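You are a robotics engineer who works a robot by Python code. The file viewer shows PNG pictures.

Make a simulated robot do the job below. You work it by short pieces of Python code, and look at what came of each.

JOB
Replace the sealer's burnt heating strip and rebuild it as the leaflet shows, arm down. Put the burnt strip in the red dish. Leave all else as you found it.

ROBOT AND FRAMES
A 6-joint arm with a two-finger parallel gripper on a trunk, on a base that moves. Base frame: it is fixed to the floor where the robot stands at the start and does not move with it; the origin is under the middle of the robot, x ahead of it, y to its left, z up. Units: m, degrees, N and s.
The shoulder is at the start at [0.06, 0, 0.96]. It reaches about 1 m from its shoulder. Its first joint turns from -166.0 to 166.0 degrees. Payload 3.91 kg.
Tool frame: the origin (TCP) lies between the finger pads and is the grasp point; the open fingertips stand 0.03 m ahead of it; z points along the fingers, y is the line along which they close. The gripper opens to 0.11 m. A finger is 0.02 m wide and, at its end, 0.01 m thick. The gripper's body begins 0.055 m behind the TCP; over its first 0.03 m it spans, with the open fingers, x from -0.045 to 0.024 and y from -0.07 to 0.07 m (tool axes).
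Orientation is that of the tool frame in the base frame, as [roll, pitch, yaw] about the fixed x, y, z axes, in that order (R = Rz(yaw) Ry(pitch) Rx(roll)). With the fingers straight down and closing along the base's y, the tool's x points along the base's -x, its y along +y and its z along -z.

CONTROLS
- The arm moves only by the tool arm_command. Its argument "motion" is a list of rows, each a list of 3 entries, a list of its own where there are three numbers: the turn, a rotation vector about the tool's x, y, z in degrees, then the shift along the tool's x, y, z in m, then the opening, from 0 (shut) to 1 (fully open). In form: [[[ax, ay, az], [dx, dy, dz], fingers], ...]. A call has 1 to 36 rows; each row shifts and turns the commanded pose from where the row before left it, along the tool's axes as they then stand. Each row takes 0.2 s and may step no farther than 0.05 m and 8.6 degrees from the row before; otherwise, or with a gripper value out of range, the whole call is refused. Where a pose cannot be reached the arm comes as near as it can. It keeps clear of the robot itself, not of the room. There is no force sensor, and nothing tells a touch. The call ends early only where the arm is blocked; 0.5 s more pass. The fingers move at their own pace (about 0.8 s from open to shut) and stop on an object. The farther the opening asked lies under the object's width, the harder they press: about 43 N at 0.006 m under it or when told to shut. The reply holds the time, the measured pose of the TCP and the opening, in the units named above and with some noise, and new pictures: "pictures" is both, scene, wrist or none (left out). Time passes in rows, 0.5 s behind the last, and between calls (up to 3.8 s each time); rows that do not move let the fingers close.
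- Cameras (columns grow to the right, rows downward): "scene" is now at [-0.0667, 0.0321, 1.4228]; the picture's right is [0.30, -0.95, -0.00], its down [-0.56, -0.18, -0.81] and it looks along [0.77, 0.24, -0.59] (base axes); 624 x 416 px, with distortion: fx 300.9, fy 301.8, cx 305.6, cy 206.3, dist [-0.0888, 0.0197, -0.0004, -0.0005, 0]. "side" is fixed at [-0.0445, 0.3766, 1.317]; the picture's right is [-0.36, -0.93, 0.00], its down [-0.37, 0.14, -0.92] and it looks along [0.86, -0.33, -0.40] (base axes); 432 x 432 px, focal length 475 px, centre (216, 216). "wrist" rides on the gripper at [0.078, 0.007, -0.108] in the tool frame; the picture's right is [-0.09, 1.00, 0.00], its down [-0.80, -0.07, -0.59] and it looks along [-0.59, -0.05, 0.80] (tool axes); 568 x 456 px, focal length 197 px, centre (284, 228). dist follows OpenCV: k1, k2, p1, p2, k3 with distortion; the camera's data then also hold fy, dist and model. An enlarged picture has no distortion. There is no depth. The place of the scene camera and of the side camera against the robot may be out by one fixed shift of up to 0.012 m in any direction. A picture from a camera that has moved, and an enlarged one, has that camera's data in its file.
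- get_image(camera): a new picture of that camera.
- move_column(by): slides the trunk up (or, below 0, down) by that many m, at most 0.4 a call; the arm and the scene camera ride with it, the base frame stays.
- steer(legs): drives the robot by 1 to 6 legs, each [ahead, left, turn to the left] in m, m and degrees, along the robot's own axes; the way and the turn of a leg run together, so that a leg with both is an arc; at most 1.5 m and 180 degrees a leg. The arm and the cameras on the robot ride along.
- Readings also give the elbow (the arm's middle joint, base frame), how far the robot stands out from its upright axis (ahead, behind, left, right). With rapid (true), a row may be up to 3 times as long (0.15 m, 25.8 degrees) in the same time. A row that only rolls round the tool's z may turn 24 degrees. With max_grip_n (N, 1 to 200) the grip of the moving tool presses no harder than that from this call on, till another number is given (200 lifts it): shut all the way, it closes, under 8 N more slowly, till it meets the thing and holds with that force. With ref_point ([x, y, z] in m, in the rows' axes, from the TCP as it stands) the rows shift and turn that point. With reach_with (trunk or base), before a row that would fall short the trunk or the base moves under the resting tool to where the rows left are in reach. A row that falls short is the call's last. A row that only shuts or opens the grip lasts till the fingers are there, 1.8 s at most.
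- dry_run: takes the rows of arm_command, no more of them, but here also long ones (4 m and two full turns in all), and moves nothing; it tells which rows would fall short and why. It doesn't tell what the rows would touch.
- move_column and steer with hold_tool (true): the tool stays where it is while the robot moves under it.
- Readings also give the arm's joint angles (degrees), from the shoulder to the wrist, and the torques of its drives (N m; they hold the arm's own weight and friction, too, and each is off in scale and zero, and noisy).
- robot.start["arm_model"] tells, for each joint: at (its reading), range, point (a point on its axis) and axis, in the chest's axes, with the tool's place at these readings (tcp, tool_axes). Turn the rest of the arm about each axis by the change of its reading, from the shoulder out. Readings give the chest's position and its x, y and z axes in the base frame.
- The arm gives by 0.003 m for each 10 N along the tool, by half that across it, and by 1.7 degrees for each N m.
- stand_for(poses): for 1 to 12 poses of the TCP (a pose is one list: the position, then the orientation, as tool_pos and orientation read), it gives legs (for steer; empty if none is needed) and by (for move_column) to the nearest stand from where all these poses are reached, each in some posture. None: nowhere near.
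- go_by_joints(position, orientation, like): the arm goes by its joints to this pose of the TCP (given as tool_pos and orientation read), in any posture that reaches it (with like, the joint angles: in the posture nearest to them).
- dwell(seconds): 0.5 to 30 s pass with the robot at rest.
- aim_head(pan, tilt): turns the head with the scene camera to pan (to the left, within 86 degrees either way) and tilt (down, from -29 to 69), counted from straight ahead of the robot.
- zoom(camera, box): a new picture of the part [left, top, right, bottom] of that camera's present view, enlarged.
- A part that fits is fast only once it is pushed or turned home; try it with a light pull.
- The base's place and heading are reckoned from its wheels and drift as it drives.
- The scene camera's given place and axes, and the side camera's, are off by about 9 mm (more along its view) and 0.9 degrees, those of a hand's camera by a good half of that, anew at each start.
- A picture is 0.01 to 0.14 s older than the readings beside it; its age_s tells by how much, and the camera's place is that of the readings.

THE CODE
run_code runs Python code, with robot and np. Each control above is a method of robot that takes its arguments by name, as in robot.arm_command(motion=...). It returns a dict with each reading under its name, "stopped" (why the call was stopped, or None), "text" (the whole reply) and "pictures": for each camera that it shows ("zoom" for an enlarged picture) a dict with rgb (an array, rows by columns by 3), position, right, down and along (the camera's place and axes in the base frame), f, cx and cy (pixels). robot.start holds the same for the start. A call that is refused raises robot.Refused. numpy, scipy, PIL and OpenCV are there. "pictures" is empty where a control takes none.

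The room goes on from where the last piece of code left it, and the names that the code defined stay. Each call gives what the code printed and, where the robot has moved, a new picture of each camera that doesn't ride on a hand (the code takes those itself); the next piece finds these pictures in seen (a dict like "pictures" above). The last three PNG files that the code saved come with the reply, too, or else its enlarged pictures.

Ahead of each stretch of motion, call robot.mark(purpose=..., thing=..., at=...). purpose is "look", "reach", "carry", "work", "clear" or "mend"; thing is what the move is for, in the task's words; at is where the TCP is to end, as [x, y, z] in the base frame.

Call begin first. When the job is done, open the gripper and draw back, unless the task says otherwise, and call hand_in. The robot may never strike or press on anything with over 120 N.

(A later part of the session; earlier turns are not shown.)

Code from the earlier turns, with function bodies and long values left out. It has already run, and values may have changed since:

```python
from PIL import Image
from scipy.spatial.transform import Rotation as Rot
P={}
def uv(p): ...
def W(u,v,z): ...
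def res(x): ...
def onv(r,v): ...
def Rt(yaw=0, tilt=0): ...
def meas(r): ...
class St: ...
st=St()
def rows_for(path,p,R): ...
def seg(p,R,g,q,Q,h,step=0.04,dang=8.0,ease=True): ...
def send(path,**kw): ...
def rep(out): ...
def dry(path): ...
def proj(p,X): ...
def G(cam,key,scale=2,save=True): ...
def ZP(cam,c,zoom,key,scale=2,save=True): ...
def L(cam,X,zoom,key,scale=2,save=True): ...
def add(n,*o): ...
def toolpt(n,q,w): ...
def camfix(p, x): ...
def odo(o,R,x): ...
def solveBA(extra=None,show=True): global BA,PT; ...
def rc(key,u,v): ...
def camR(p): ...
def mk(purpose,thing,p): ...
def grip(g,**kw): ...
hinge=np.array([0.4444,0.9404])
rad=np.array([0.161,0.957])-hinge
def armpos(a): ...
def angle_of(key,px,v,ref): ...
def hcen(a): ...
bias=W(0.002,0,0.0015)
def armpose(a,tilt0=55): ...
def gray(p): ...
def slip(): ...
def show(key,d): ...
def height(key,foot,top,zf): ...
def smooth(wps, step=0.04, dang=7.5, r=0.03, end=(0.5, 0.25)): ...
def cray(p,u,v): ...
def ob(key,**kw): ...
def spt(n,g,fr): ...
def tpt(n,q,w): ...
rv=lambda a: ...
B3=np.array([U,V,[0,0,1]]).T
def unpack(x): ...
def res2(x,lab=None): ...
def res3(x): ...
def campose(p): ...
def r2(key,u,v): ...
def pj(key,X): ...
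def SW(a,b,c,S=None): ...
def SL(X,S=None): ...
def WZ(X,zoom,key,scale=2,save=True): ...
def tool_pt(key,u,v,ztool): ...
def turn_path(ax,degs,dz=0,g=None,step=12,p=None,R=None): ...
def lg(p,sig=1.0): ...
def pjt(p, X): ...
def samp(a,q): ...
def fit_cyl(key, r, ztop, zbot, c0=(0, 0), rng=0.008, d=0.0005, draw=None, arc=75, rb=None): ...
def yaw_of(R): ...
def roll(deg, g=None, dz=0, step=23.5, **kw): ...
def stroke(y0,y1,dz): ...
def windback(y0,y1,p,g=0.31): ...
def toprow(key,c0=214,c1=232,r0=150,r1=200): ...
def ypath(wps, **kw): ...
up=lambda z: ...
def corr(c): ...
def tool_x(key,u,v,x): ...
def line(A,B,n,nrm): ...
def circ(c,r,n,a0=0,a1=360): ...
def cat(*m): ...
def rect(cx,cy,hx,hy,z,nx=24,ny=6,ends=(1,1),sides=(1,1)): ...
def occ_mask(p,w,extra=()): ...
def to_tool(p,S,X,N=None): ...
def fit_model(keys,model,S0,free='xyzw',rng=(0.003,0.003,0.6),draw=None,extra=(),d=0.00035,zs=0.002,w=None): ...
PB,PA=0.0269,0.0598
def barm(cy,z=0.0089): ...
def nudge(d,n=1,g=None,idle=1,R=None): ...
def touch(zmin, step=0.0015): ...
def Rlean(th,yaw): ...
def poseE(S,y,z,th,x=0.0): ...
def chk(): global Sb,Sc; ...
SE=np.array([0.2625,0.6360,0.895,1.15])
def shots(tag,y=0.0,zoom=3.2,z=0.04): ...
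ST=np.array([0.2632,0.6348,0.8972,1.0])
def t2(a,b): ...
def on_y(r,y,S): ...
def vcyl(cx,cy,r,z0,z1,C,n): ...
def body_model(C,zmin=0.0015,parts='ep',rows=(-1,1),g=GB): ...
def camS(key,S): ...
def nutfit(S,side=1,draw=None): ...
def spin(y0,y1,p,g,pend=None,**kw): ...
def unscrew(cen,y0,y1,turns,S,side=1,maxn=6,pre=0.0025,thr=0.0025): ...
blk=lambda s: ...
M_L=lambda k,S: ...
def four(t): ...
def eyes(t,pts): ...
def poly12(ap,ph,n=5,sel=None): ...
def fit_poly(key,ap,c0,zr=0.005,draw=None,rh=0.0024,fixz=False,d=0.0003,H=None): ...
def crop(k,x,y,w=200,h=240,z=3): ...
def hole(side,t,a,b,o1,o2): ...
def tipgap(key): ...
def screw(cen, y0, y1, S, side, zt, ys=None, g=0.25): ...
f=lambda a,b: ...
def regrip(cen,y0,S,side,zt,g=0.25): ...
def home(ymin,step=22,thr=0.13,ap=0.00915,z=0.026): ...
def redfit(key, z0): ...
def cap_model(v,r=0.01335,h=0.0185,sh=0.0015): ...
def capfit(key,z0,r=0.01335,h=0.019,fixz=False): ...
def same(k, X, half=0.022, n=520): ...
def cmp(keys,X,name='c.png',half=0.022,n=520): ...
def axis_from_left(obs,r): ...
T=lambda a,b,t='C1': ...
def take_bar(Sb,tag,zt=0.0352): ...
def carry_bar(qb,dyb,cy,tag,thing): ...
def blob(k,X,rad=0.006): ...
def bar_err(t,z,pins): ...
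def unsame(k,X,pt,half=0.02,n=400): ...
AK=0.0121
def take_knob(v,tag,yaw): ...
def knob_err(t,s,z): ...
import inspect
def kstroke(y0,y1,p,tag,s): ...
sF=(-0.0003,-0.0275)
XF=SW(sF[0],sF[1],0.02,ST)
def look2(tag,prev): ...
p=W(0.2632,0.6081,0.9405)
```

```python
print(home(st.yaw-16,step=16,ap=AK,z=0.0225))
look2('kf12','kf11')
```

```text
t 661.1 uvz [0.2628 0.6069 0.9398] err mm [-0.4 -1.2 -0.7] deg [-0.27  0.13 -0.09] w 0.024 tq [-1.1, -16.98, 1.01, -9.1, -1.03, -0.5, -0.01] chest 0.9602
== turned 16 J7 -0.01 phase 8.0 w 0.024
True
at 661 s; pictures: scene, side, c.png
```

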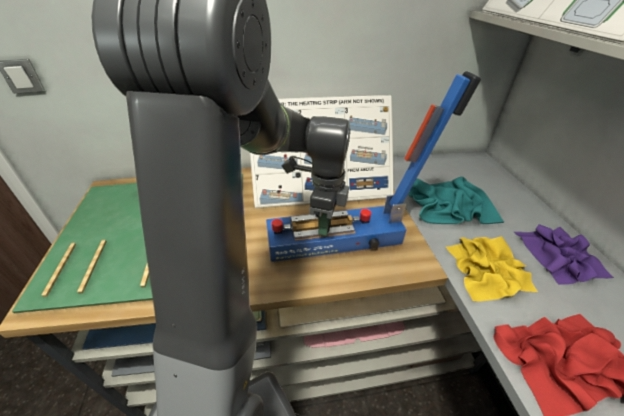

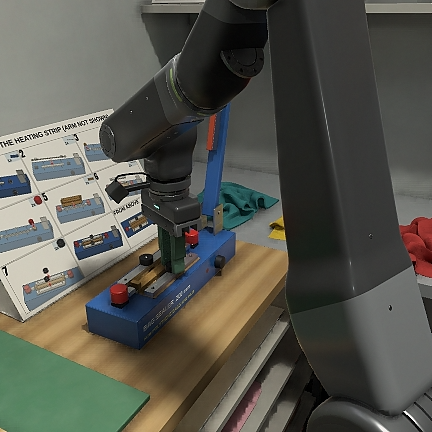

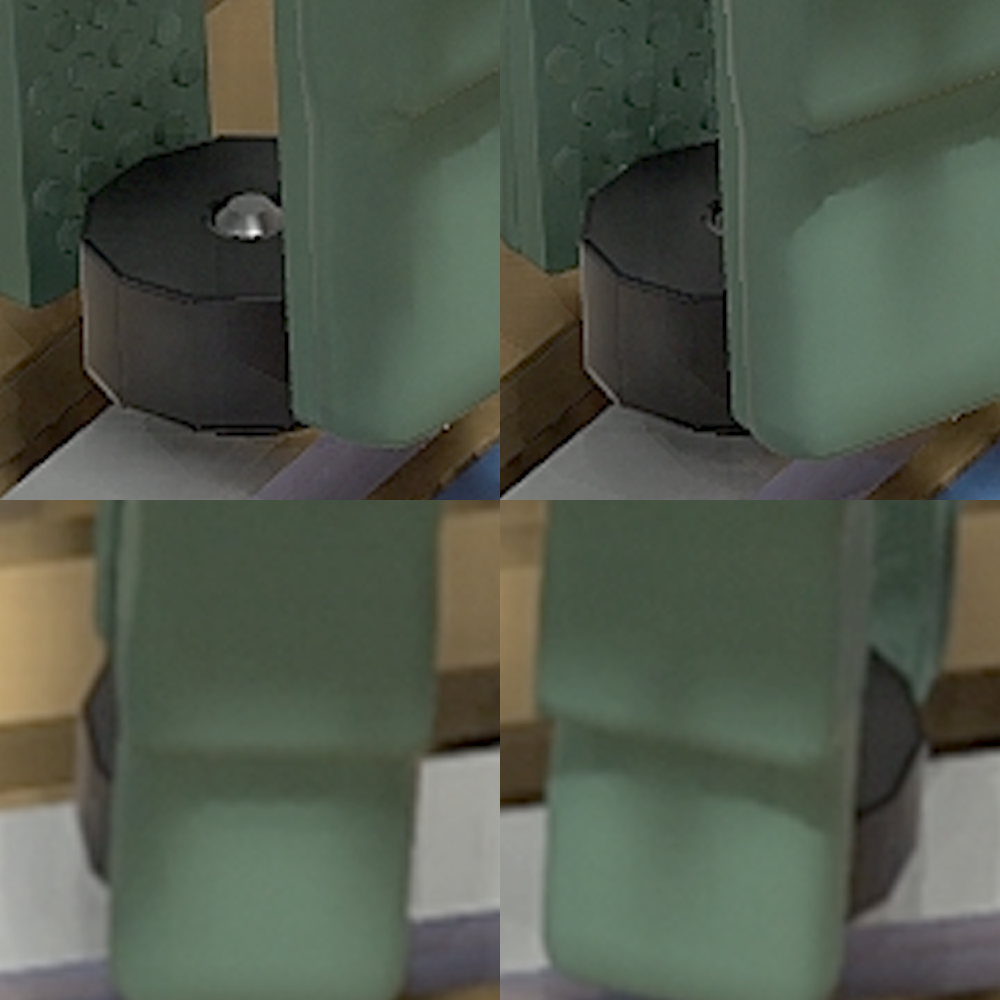

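```python
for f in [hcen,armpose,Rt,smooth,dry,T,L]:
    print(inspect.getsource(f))
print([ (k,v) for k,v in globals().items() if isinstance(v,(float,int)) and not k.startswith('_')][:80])
for i,l in enumerate(st.log[:22]):
    z=B3.T@l[1][:,2] if False else l[1][:,2]
    print(i,uv(l[0]).round(4), np.round(l[3],1), l[4], l[5])
```

```text
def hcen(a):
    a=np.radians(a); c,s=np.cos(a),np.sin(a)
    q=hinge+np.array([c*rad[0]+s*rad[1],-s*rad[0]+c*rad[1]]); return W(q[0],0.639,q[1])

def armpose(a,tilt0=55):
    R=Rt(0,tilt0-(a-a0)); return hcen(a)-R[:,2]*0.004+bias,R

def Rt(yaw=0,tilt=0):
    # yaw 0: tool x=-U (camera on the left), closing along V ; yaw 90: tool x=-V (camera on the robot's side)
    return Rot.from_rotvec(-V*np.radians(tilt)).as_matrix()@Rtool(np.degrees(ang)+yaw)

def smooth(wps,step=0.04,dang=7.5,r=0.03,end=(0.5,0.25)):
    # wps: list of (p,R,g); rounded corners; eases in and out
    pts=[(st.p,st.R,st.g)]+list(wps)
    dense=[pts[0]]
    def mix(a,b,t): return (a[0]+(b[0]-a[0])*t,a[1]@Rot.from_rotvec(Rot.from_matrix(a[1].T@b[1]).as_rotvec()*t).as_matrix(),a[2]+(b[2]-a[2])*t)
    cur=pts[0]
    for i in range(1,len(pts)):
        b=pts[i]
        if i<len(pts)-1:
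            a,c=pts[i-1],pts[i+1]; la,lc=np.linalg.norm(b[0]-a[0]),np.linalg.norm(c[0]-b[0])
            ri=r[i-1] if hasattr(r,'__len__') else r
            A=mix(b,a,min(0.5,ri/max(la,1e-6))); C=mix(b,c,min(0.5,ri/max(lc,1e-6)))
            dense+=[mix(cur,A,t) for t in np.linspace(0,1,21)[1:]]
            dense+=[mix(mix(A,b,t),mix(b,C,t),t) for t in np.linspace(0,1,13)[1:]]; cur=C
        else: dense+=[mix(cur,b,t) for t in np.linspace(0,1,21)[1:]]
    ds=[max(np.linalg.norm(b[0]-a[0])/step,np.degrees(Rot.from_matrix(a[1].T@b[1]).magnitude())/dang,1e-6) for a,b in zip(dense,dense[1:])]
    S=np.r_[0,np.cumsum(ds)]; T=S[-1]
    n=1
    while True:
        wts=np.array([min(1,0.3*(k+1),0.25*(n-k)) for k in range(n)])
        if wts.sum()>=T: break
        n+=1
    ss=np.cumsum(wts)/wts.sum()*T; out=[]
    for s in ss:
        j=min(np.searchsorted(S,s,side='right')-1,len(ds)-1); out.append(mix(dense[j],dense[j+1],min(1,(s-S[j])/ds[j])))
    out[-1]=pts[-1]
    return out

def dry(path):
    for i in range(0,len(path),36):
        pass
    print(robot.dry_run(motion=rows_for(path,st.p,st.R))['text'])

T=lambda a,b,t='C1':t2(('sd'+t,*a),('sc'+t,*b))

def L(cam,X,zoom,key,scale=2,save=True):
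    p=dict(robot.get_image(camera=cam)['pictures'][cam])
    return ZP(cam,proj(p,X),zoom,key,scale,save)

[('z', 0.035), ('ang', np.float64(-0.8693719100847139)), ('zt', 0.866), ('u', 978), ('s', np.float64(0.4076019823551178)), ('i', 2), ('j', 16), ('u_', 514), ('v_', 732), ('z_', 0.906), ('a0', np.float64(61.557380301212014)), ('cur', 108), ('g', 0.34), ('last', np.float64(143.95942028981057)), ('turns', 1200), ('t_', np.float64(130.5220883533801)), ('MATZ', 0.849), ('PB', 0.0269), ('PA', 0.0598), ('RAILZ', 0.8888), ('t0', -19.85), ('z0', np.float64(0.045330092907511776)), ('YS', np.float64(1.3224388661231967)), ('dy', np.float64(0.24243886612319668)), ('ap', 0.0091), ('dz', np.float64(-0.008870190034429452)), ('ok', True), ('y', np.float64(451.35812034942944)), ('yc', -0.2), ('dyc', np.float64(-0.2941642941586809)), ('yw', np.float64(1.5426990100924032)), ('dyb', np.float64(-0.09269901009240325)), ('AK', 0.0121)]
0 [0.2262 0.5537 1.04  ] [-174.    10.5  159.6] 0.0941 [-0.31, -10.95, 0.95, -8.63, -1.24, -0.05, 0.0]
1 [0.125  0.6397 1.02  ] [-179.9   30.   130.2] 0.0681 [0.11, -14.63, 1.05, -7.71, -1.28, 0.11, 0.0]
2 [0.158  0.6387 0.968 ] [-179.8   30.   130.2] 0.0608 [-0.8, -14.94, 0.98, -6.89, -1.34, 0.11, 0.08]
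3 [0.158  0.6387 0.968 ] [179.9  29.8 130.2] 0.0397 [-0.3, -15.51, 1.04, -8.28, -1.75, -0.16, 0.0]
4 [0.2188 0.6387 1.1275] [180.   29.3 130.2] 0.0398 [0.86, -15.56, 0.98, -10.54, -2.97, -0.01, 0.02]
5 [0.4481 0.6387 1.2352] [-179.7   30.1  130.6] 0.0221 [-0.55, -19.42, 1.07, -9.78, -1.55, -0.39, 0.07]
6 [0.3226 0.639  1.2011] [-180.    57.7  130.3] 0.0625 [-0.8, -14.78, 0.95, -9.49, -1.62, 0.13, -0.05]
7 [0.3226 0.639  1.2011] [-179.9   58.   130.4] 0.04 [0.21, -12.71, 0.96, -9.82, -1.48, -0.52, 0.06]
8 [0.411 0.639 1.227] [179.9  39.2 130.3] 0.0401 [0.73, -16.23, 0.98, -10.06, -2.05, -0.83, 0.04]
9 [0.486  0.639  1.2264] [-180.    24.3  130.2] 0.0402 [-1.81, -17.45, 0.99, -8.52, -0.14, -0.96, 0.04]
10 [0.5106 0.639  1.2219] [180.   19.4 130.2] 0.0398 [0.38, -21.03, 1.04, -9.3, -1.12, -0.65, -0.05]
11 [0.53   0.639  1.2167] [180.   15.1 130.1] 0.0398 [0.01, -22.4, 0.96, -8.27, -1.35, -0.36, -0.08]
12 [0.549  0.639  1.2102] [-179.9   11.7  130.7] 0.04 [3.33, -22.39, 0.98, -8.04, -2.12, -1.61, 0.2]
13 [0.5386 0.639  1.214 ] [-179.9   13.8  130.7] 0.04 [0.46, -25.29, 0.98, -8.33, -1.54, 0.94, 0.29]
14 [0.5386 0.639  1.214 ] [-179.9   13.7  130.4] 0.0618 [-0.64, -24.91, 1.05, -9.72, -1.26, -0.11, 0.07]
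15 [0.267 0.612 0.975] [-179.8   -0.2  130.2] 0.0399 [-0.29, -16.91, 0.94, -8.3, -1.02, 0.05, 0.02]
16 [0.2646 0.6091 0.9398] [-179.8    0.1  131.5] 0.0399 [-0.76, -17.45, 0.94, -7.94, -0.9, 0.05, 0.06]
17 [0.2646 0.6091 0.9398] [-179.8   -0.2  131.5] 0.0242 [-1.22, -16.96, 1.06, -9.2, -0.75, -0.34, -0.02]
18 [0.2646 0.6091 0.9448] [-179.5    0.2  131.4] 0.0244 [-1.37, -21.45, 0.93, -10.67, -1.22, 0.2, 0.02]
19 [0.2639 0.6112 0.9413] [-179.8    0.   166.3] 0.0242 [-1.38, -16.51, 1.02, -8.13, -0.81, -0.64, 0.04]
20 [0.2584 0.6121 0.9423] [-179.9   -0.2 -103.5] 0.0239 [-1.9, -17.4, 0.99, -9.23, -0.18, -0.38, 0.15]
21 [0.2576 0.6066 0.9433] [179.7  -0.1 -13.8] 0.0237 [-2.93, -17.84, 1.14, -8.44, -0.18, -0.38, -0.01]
at 661 s; pictures: none, as the robot has not moved
```

```python
print(hinge,rad,bias,uv(np.array([0.06,0,0.96])))
for t in (14,5,0,-10,-20,-30):
    R=Rt(0,t); p=W(0.5386,0.639,1.214)
    path=[(st.p+up(0.1),st.R,0.3),(p-R[:,2]*0.06,R,0.56),(p,R,0.56)]
    print(t, robot.dry_run(motion=rows_for(path,st.p,st.R))['text'][:400])
for t in (60,70,80):
    R=Rt(0,t); p=W(0.16,0.634,0.96)
    path=[(st.p+up(0.1),st.R,0.3),(p+up(0.06),R,0.56),(p,R,0.56),(p-R[:,2]*0.06,R,0.56)]
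    print(t, robot.dry_run(motion=rows_for(path,st.p,st.R))['text'][:400])
L('scene',W(0.53,0.639,1.2),4,'scH1')
```

```text
[0.4444 0.9404] [-0.2834  0.0166] [ 0.0013 -0.0015  0.0015] [0.0387 0.0458 0.96  ]
14 would fall short: row 2 (row 2: joint 5 at its end (1 is at the shoulder); short by 0.016 m and 1.0 degrees; another posture of the arm reaches the last pose; with reach_with the robot looks for a place from which the rows are in reach)
5 would fall short: row 2, 3 (row 2: joint 5 at its end (1 is at the shoulder); short by 0.068 m and 5.0 degrees; the last pose is in reach with the trunk moved by 0.15 m; with reach_with the robot looks for a place from which the rows are in reach)
0 would fall short: row 2, 3 (row 2: joint 5 at its end (1 is at the shoulder); short by 0.09 m and 6.0 degrees; the last pose is in reach with the trunk moved by 0.15 m; with reach_with the robot looks for a place from which the rows are in reach)
-10 would fall short: row 2, 3 (row 2: joint 5 at its end (1 is at the shoulder); short by 0.127 m and 10.0 degrees; the last pose is in reach with the trunk moved by 0.15 m; with reach_with the robot looks for a place from which the rows are in reach)
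-20 would fall short: row 2, 3 (row 2: joint 5 at its end (1 is at the shoulder); short by 0.155 m and 13.0 degrees; no clear posture reaches the last pose from here; it does with the base -0.071 m ahead and -0.071 to the left and the trunk moved by 0.15; with reach_with the robot looks for a place from which the rows are in reach)
-30 would fall short: row 2, 3 (row 2: joint 5 at its end (1 is at the shoulder); short by 0.177 m and 19.0 degrees; no clear posture reaches the last pose from here; it does with the base 0.0 m ahead and -0.1 to the left and the trunk moved by 0.15; with reach_with the robot looks for a place from which the rows are in reach)
60 every row is in reach
70 every row is in reach
80 every row is in reach
at 661 s; pictures: scene, side, scH1.png
```

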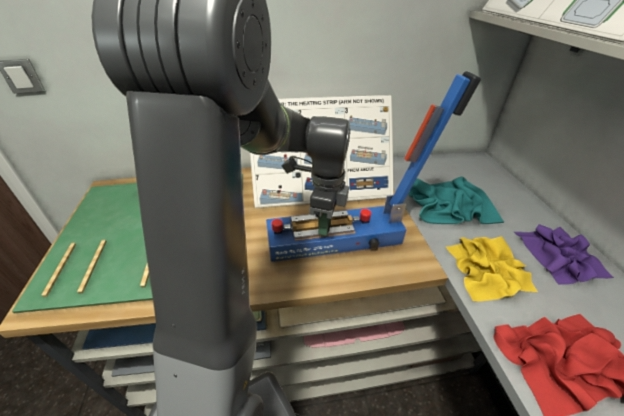

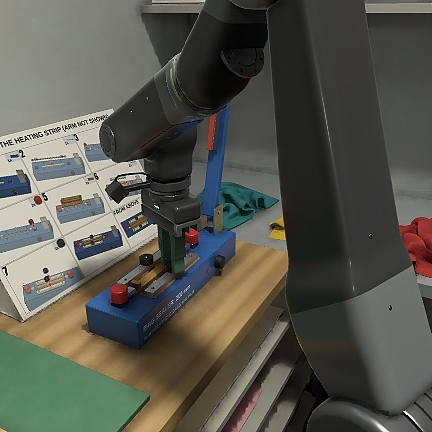

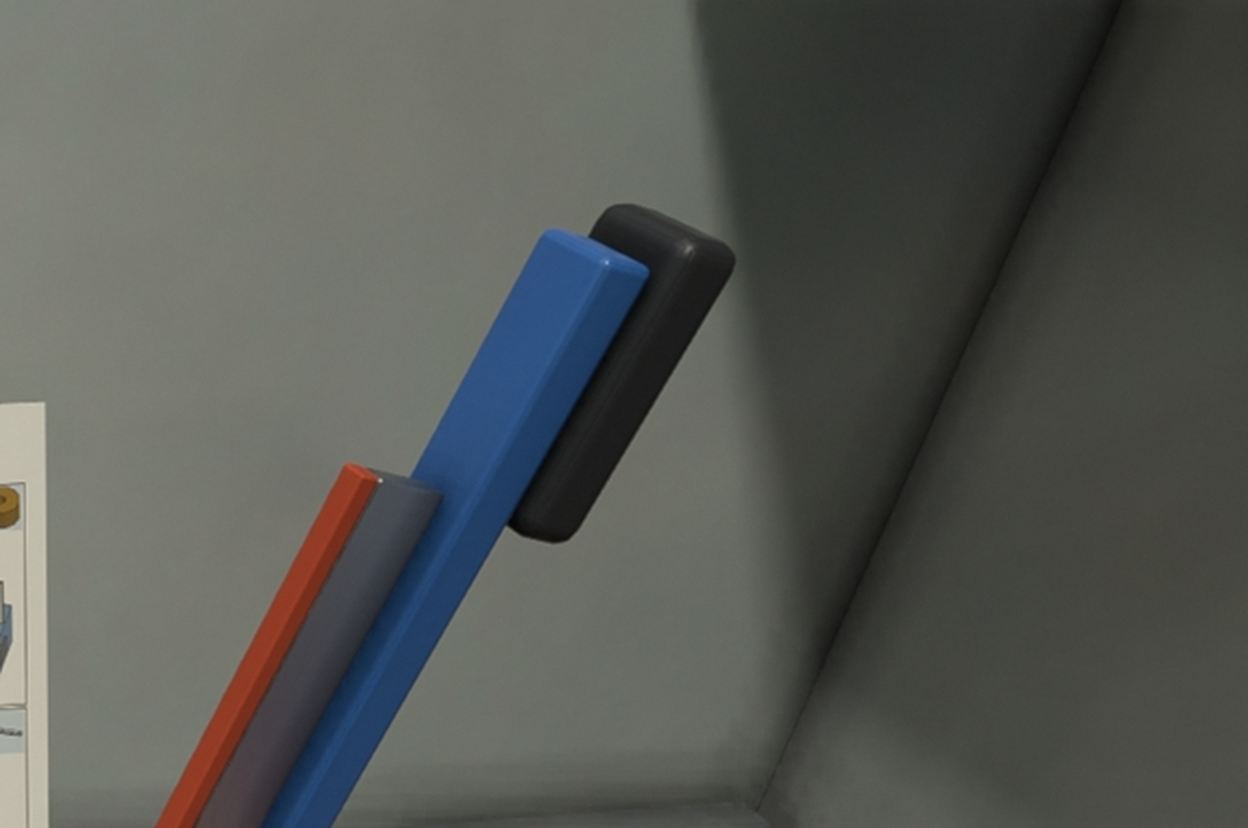

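```python
print(ST,SE)
def ony(key,u_,v_,y):
    o,d=r2(key,u_,v_); o2=SL(o,ST); d2=SL(o+d,ST)-o2; t=(y-o2[1])/d2[1]; return o2+d2*t
for n,q,y in [('h top-left',(686,243),-0.0195),('h top-right',(735,256),-0.0195),('h bot-right',(572,543),-0.0195),('beam tl',(606,259),-0.011),('beam tr',(649,268),-0.011),('beam lower r',(331,826),-0.011),('beam back tl',(548,229),0.011)]:
    print(n,ony('scH1',*q,y).round(4))
print(robot.start['arm_model'])
print(st.last['text'])
```

```text
[0.2632 0.6348 0.8972 1.    ] [0.2625 0.636  0.895  1.15  ]
h top-left [ 0.2734 -0.0195  0.3537]
h top-right [ 0.2885 -0.0195  0.3501]
h bot-right [ 0.2717 -0.0195  0.2769]
beam tl [ 0.2593 -0.011   0.3482]
beam tr [ 0.2723 -0.011   0.3455]
beam lower r [ 0.232 -0.011  0.189]
beam back tl [0.2565 0.011  0.3495]
{'at': [1.05, 11.35, 0.0, 92.4, 0.0, 76.25, -1.06], 'range': [[-164.0, 164.0], [-84.0, 118.0], [0.0, 0.0], [2.0, 152.0], [-164.0, 164.0], [-115.0, 115.0], [-172.0, 172.0]], 'point': [[0.0597, 0.0001, -0.1799], [0.0596, 0.0001, 0.0001], [0.0849, -0.0004, 0.1266], [0.095, -0.0005, 0.4316], [0.195, -0.0024, 0.3557], [0.4316, -0.0718, 0.2976], [0.4316, -0.0719, 0.2276]], 'axis': [[0.0004, -0.0001, -1.0], [0.0184, 0.9998, -0.0001], [0.0, 0.0, 0.0], [0.0184, 0.9998, -0.0001], [0.9713, -0.0179, -0.2373], [0.0184, 0.9998, -0.0002], [0.0004, -0.0002, -1.0]], 'slides': [False, False, False, False, False, False, False], 'tcp': [0.4317, -0.0719, 0.0926], 'tool_axes': [[-1.0, -0.0001, -0.0004], [-0.0001, 1.0, -0.0002], [0.0004, -0.0002, -1.0]]}
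time: 661.1
tool_pos: [0.6332, 0.1909, 0.9398]
orientation: [-179.7, 0.0, 104.1]
gripper_width: 0.024
joint angles: [44.2, 28.4, 0.0, 90.3, -0.1, 61.6, 93.8]
joint torques: [-1.1, -16.98, 1.01, -9.1, -1.03, -0.5, -0.01]
elbow: [0.3337, 0.1696, 1.3622]
joints allow a turn about the tool's z of: [70.0, -260.0]
trunk travel left (down, up): [-0.375, 0.165]
robot x, y, heading: [0.1544, 0.0648, 61.8]
stands out: [0.441, 0.28, 0.28, 0.421]
chest position: [0.1547, 0.064, 0.9602]
chest axes: [[0.4682, 0.8836, -0.0003], [-0.8836, 0.4682, 0.001], [0.0011, -0.0002, 1.0]]
head pan, tilt: [-30.1, 39.9]
at 661 s; pictures: none, as the robot has not moved
```

```python
from scipy.optimize import least_squares
AM=robot.start['arm_model']
def fk(q,last):
    C=np.array(last['chest axes']).T; c=np.array(last['chest position'])
    R=np.eye(3); t=np.zeros(3); pts=[]
    for i in range(7):
        P_=np.array(AM['point'][i]); pts.append(c+C@(R@P_+t))
        ax=np.array(AM['axis'][i])
        if np.linalg.norm(ax)>0.5:
            Ri=Rot.from_rotvec(ax*np.radians(q[i]-AM['at'][i])).as_matrix()
            t=R@(P_-Ri@P_)+t; R=R@Ri
    return c+C@(R@np.array(AM['tcp'])+t), C@R@np.array(AM['tool_axes']).T, pts
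def ik(p,R,q0):
    def res(x):
        q=np.insert(x,2,0); a,b,_=fk(q,st.last); return np.r_[(a-p)*3,Rot.from_matrix(R.T@b).as_rotvec()]
    o=least_squares(res,np.delete(q0,2)); return np.insert(o.x,2,0),o.cost
SH=[0.2628,0.635,0.895,1.1]
def hpose(a,t,dn=0.003,dr=0.004):
    c,s=np.cos(np.radians(a)),np.sin(np.radians(a)); r0,r1=-0.2834-dr,0.0166+dn
    p=SW(0.185+c*r0+s*r1,0,0.0469-s*r0+c*r1,SH)
    return p, Rot.from_rotvec([0,0,np.radians(SH[3])]).as_matrix()@Rt(0,t)
A0=104.4
def tilt_of(a):
    d=A0-a
    return 15+d if d<40 else (55+ (d-40)-(d-40)**2/60 if d<70 else 70.)
q=np.array(st.last['joint angles']); print(uv(fk(q,st.last)[0]))
for a in (104.4,90,75,60,45,30,15,0):
    p,R=hpose(a,tilt_of(a)); q,c=ik(p,R,q); pts=fk(q,st.last)[2]
    print(a,round(tilt_of(a),1),uv(p).round(3),q.round(0),'%.0e'%c,[uv(pts[i]).round(2).tolist() for i in (3,4,5,6)], 'cam',uv(p+R@np.array([0.078,0.007,-0.108])).round(3))
```

```text
[0.2605 0.6073 0.9404]
104.4 15.0 [0.538 0.64  1.215] [ 63.  47.   0.  17. -11. 105.  44.] 2e-14 [[0.21, 0.43, 1.29], [0.3, 0.52, 1.3], [0.49, 0.64, 1.41], [0.5, 0.64, 1.35]] cam [0.435 0.645 1.3  ]
90 29.4 [0.467 0.639 1.229] [ 54.  31.   0.  46. -24.  86.  55.] 1e-16 [[0.13, 0.37, 1.35], [0.19, 0.47, 1.33], [0.37, 0.64, 1.41], [0.4, 0.64, 1.35]] cam [0.346 0.644 1.285]
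75 44.4 [0.392 0.637 1.225] [ 44.  22.   0.  69. -42.  74.  73.] 2e-21 [[0.07, 0.32, 1.38], [0.11, 0.43, 1.33], [0.25, 0.63, 1.37], [0.3, 0.64, 1.32]] cam [0.261 0.642 1.247]
60 59.1 [0.321 0.636 1.201] [ 33.  17.   0.  86. -62.  72.  96.] 1e-22 [[0.05, 0.29, 1.39], [0.06, 0.39, 1.31], [0.15, 0.63, 1.31], [0.21, 0.63, 1.27]] cam [0.188 0.641 1.189]
45 68.1 [0.258 0.635 1.159] [ 24.  19.   0.  98. -72.  77. 113.] 5e-26 [[0.03, 0.3, 1.38], [0.04, 0.39, 1.29], [0.07, 0.63, 1.24], [0.13, 0.63, 1.21]] cam [0.129 0.639 1.127]
30 70.0 [0.209 0.634 1.103] [ 17.  22.   0. 104. -72.  81. 126.] 2e-15 [[0.02, 0.33, 1.38], [0.01, 0.4, 1.27], [0.02, 0.63, 1.17], [0.08, 0.63, 1.15]] cam [0.08  0.638 1.066]
15 70.0 [0.175 0.633 1.035] [ 13.  29.   0. 108. -70.  81. 137.] 1e-16 [[0.0, 0.38, 1.36], [-0.0, 0.42, 1.24], [-0.02, 0.63, 1.11], [0.05, 0.63, 1.08]] cam [0.047 0.638 0.999]
0 70.0 [0.16  0.633 0.962] [ 11.  37.   0. 111. -71.  78. 148.] 4e-17 [[-0.01, 0.43, 1.33], [-0.02, 0.45, 1.21], [-0.03, 0.63, 1.03], [0.03, 0.63, 1.01]] cam [0.032 0.638 0.925]
at 661 s; pictures: none, as the robot has not moved
```

```python
p0=st.p.copy(); R0=st.R.copy()
pg,Rg=hpose(A0,15)
pp,Rp=hpose(A0,22,dn=-0.07,dr=0.0)
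wps=[(p0+up(0.05),R0,0.34),(pp,Rp,0.57),(pg,Rg,0.57)]
path=smooth(wps,r=[0.03,0.04])
print(len(path)); dry(path)
mk('clear','front black knob',p0+up(0.03))
grip(0.32)
path=smooth(wps,r=[0.03,0.04])
mk('reach',"sealer's arm handle",pg)
send(path+[path[-1]])
L('scene',W(0.53,0.639,1.2),4,'scH2')
WZ(st.p+st.R@np.array([0,0,0.0]),2,'wH2')
```

```text
14
every row is in reach
t 661.8 uvz [0.2616 0.6088 0.9398] err mm [-1.6  0.7 -0.7] deg [-0.27  0.13 -0.09] w 0.0346 tq [-0.3, -16.7, 1.05, -7.63, -0.94, -0.04, -0.02] chest 0.9602
t 665.5 uvz [0.533  0.6399 1.2163] err mm [-5.2 -0.3  0.9] deg [0.19 0.   0.06] w 0.0628 tq [-0.46, -25.47, 1.0, -9.38, -1.24, -0.25, 0.05] chest 0.9585
at 666 s; pictures: scene, side, scH2.png, wH2.png
```

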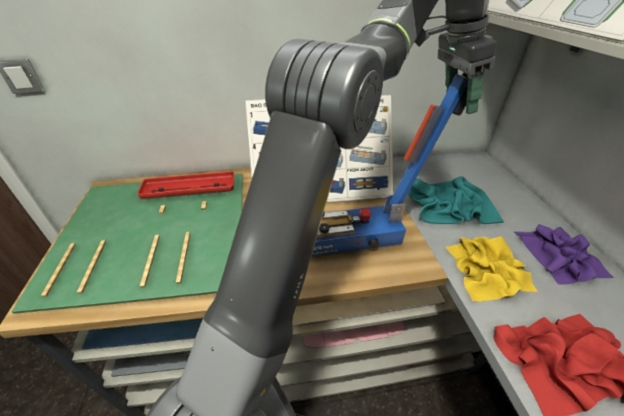

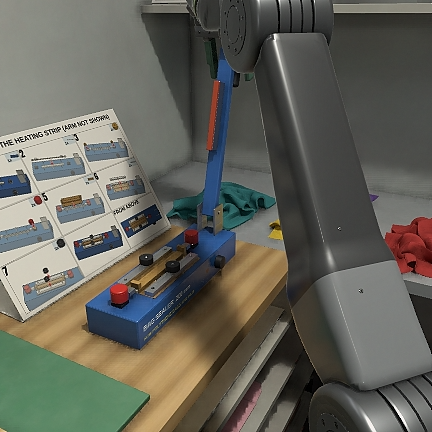

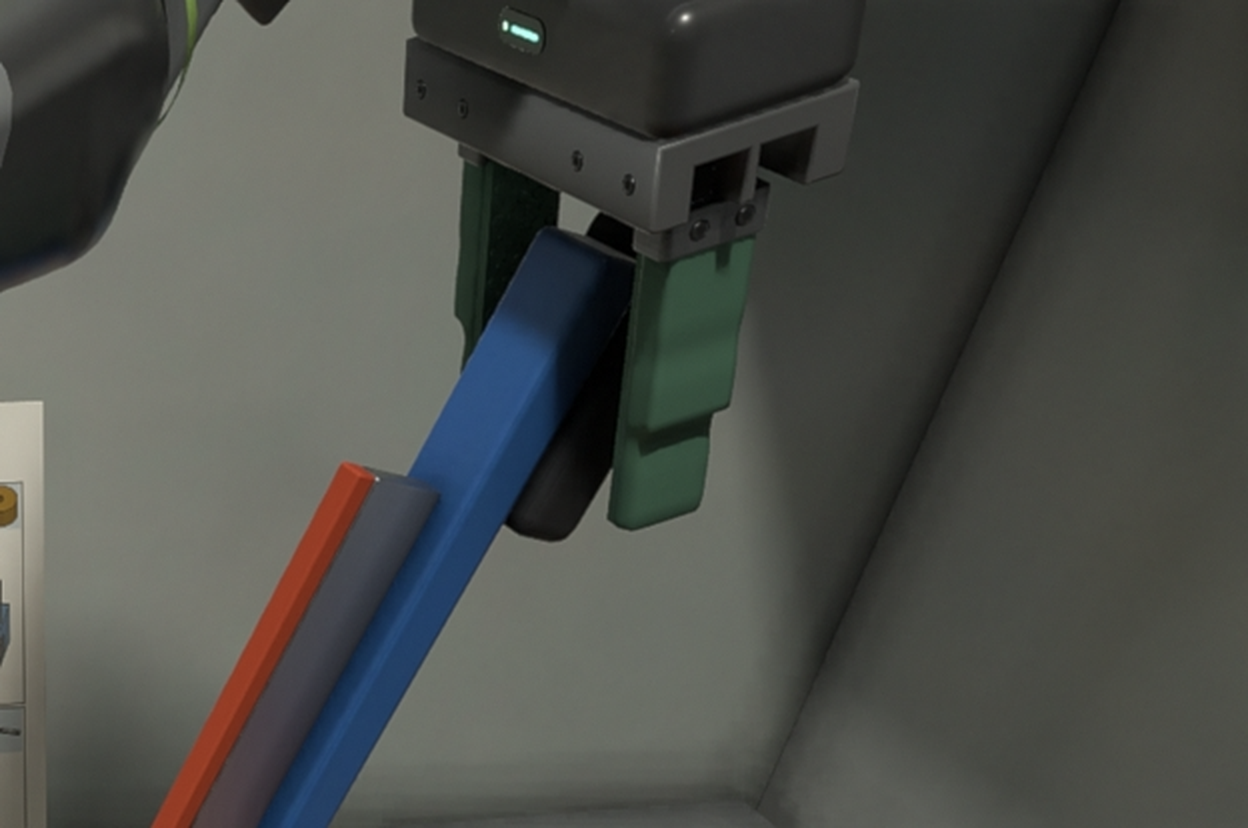

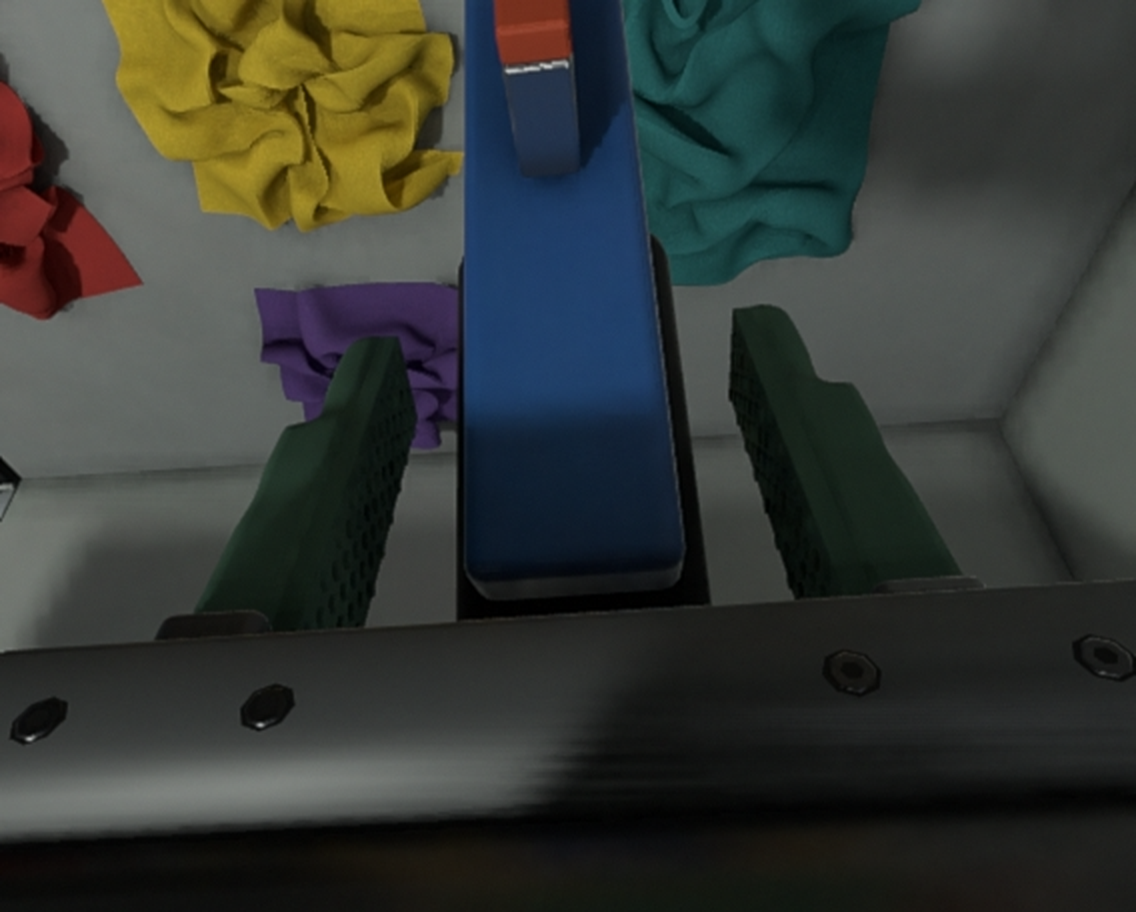

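```python
mk('work',"sealer's arm",hpose(0,70)[0])
grip(0,max_grip_n=18)
WZ(st.p,2,'wH3',save=False)
angs=[103.2,101,97.5]+list(np.arange(93,34,-4.5))+[31,28.5,27,26.5]
path=[(*hpose(a,tilt_of(a)),0) for a in angs]
dry(path)
send(path)
L('scene',st.p,3,'scH4'); L('side',st.p,3,'sdH4')
WZ(st.p,2,'wH4')
```

```text
t 667.3 uvz [0.5342 0.6402 1.2158] err mm [-4.  -0.1  0.4] deg [-0.    0.2   0.01] w 0.04 tq [0.38, -24.45, 1.11, -8.55, -1.3, 0.53, 0.03] chest 0.9585
every row is in reach
t 671.8 uvz [0.1935 0.6329 1.088 ] err mm [-5.9 -0.9  0.3] deg [ 0.01 -0.4   0.31] w 0.04 tq [-0.6, -13.35, 1.05, -7.15, -0.94, -0.15, -0.1] chest 0.9605
at 672 s; pictures: scene, side, scH4.png, sdH4.png, wH4.png
```

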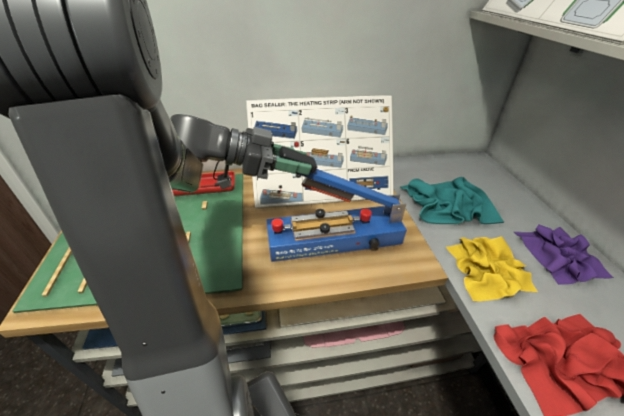

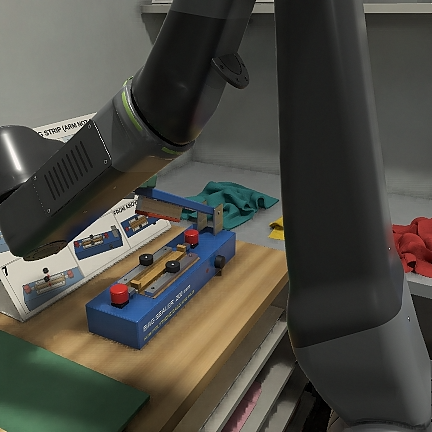

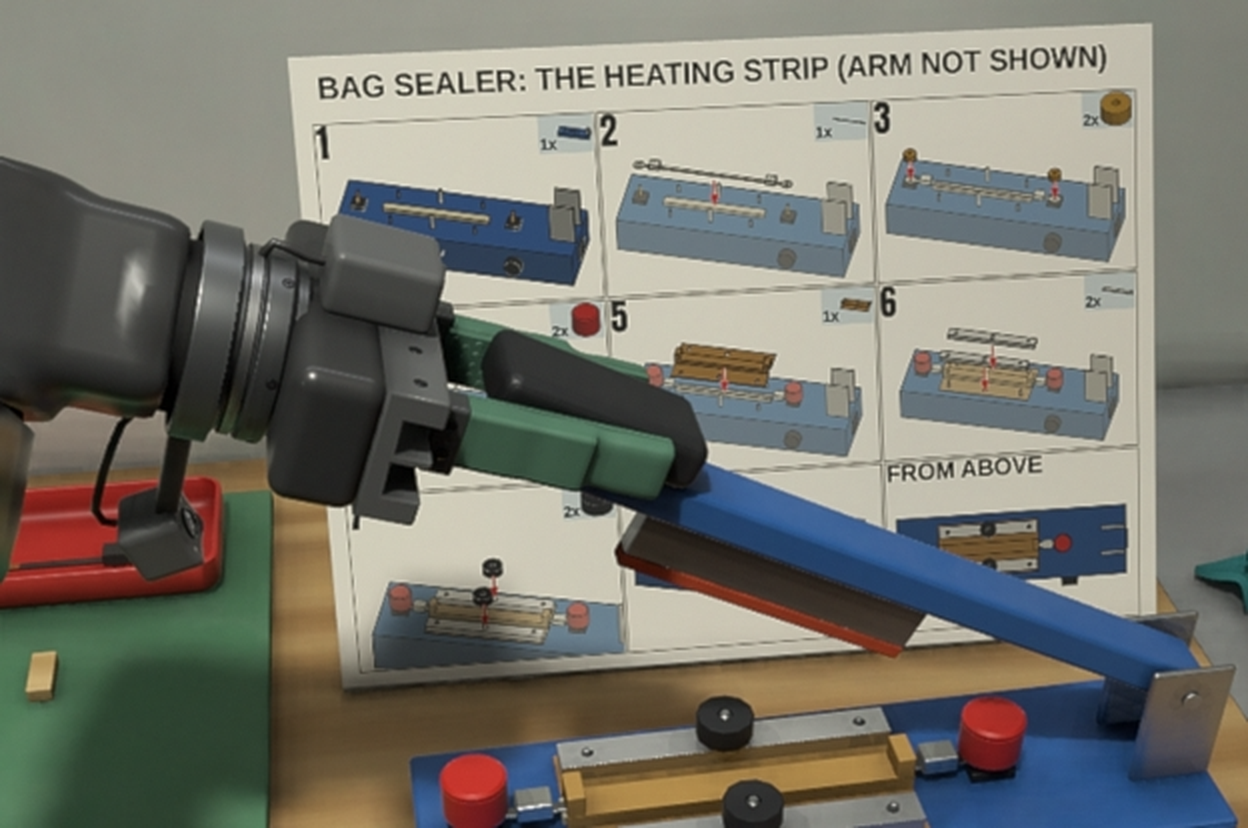

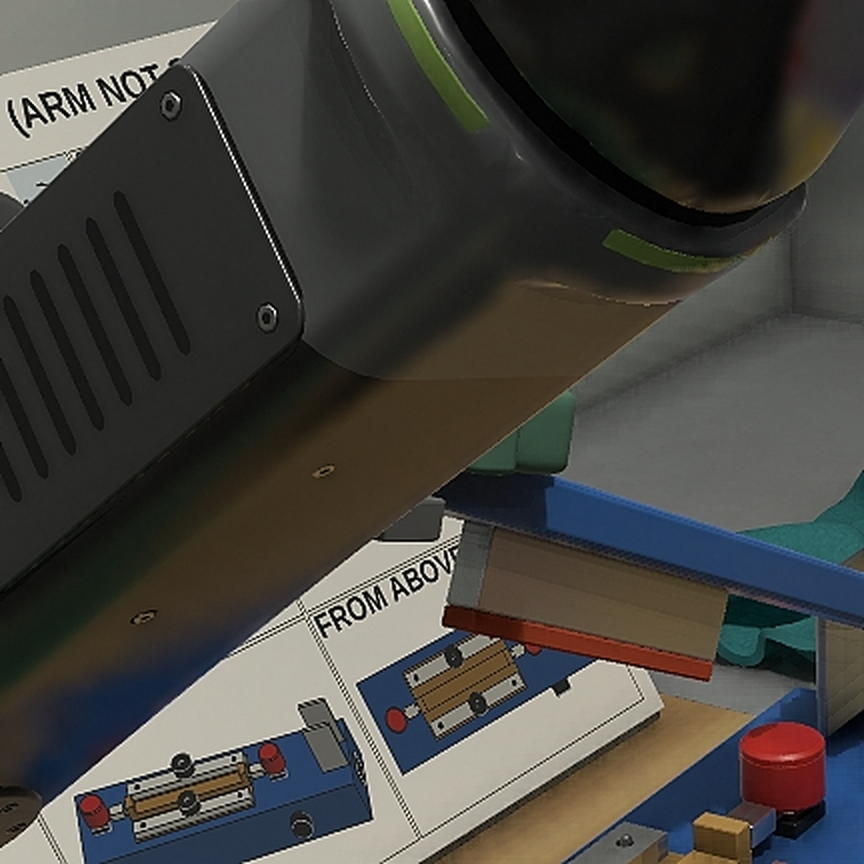

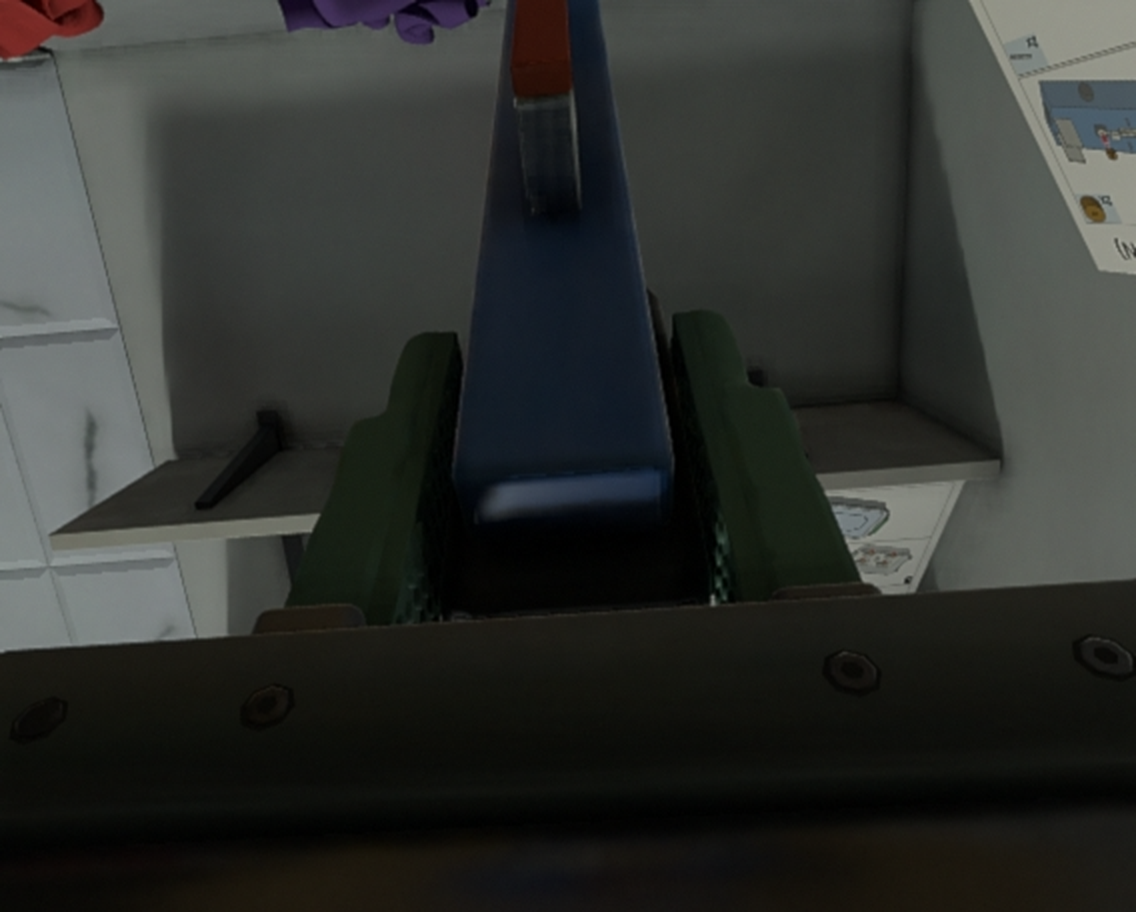

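```python
L('scene',SW(0,0,0.01),6,'scI1'); L('side',SW(0,0,0.01),3.2,'sdI1')
print([k for k in P if k.startswith('s') or k.startswith('z')][:40])
```

```text
['sc1', 'sd0', 'sd1', 'sd2', 'sc2', 'sc3', 'sd3', 'sd4', 'sa', 'sB1', 'sB2', 'sB3', 'sC1', 'sD0', 'sE1', 'sE2', 'sF1', 'sG1', 'sH1', 'sN1', 'sR1', 'sR2', 'sR3', 'sR4', 'sR5', 'sR6', 'scS', 'sdS', 'sdL0', 'sdR0', 'scR0', 'scL0', 'sdR1', 'scR1', 'sdR2', 'scR2', 'scD1', 'scD2', 'scN4', 'sdR3']
at 672 s; pictures: scI1.png, sdI1.png
```

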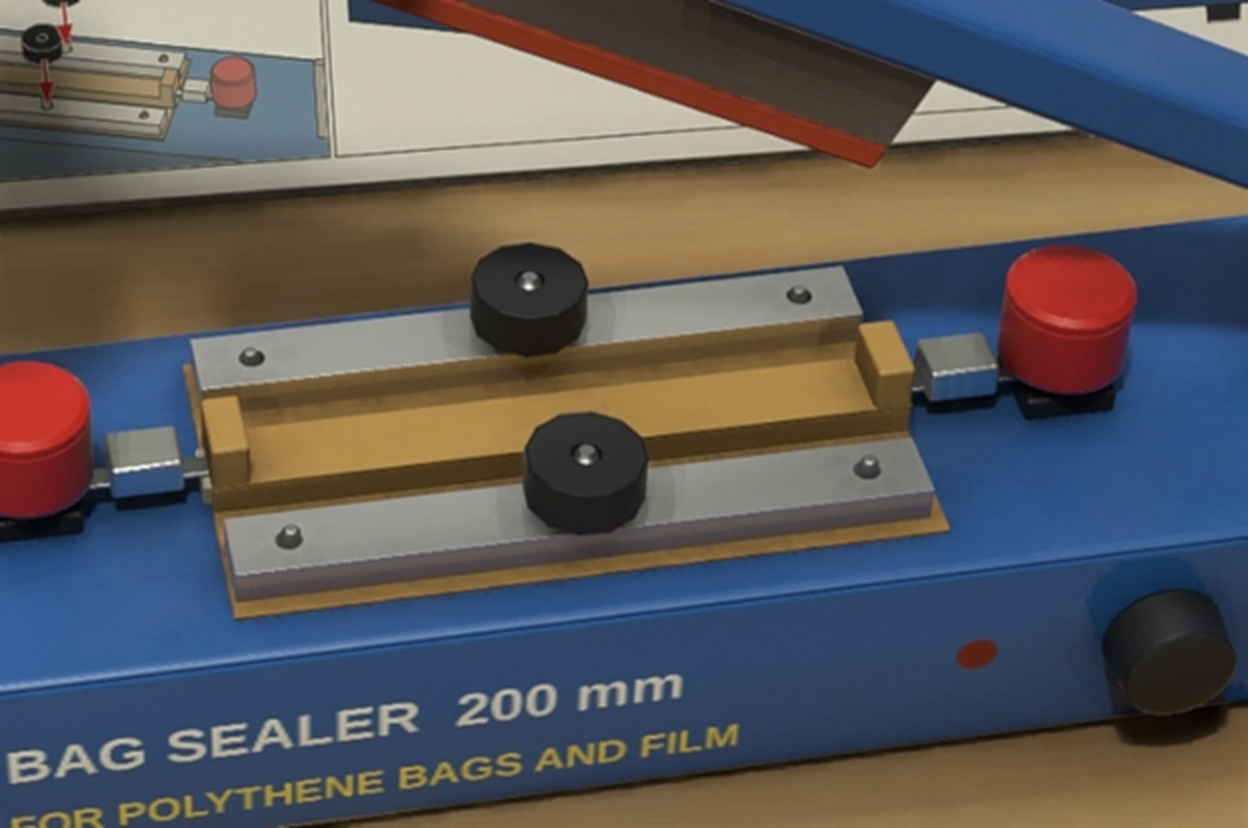

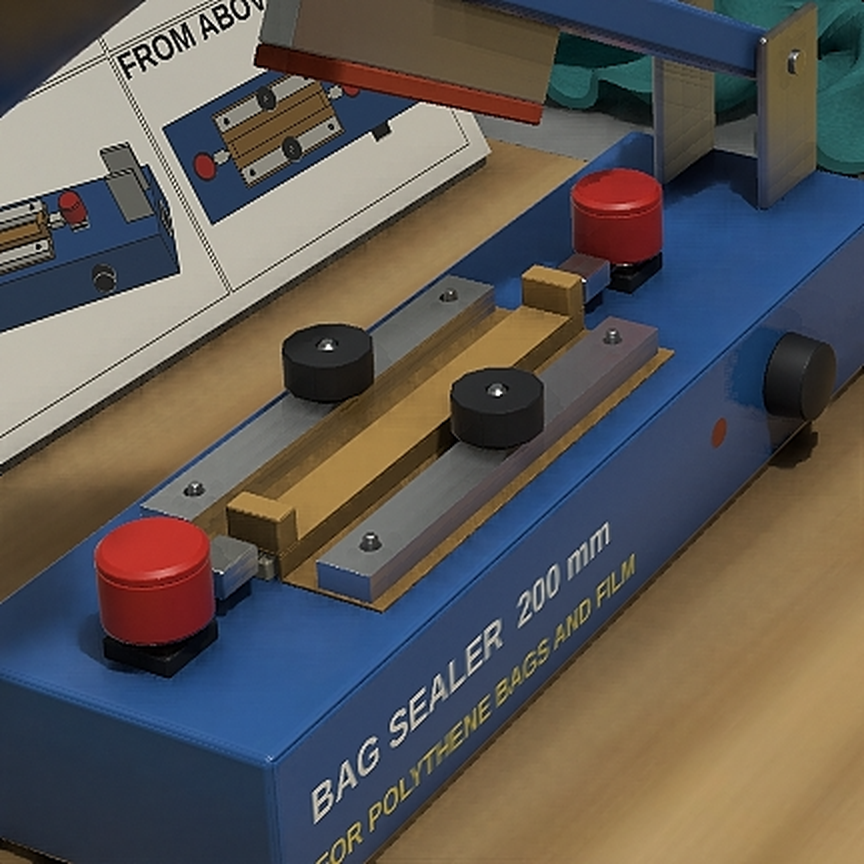

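```python
angs=[25.2,22.8,19.3,15.3,11.3,7.8,5,3,1.8,1.2,1.2]
path=[(*hpose(a,70),0) for a in angs]
send(path)
L('scene',SW(0,0,0.03),5,'scI2'); L('side',SW(0,0,0.02),3.2,'sdI2')
```

```text
t 674.1 uvz [0.1551 0.6323 0.9672] err mm [-5.8 -0.8 -0.3] deg [ 0.02 -0.8   0.21] w 0.0396 tq [1.31, -16.89, 1.06, -5.37, -1.06, -0.01, 0.03] chest 0.9605
at 674 s; pictures: scene, side, scI2.png, sdI2.png
```

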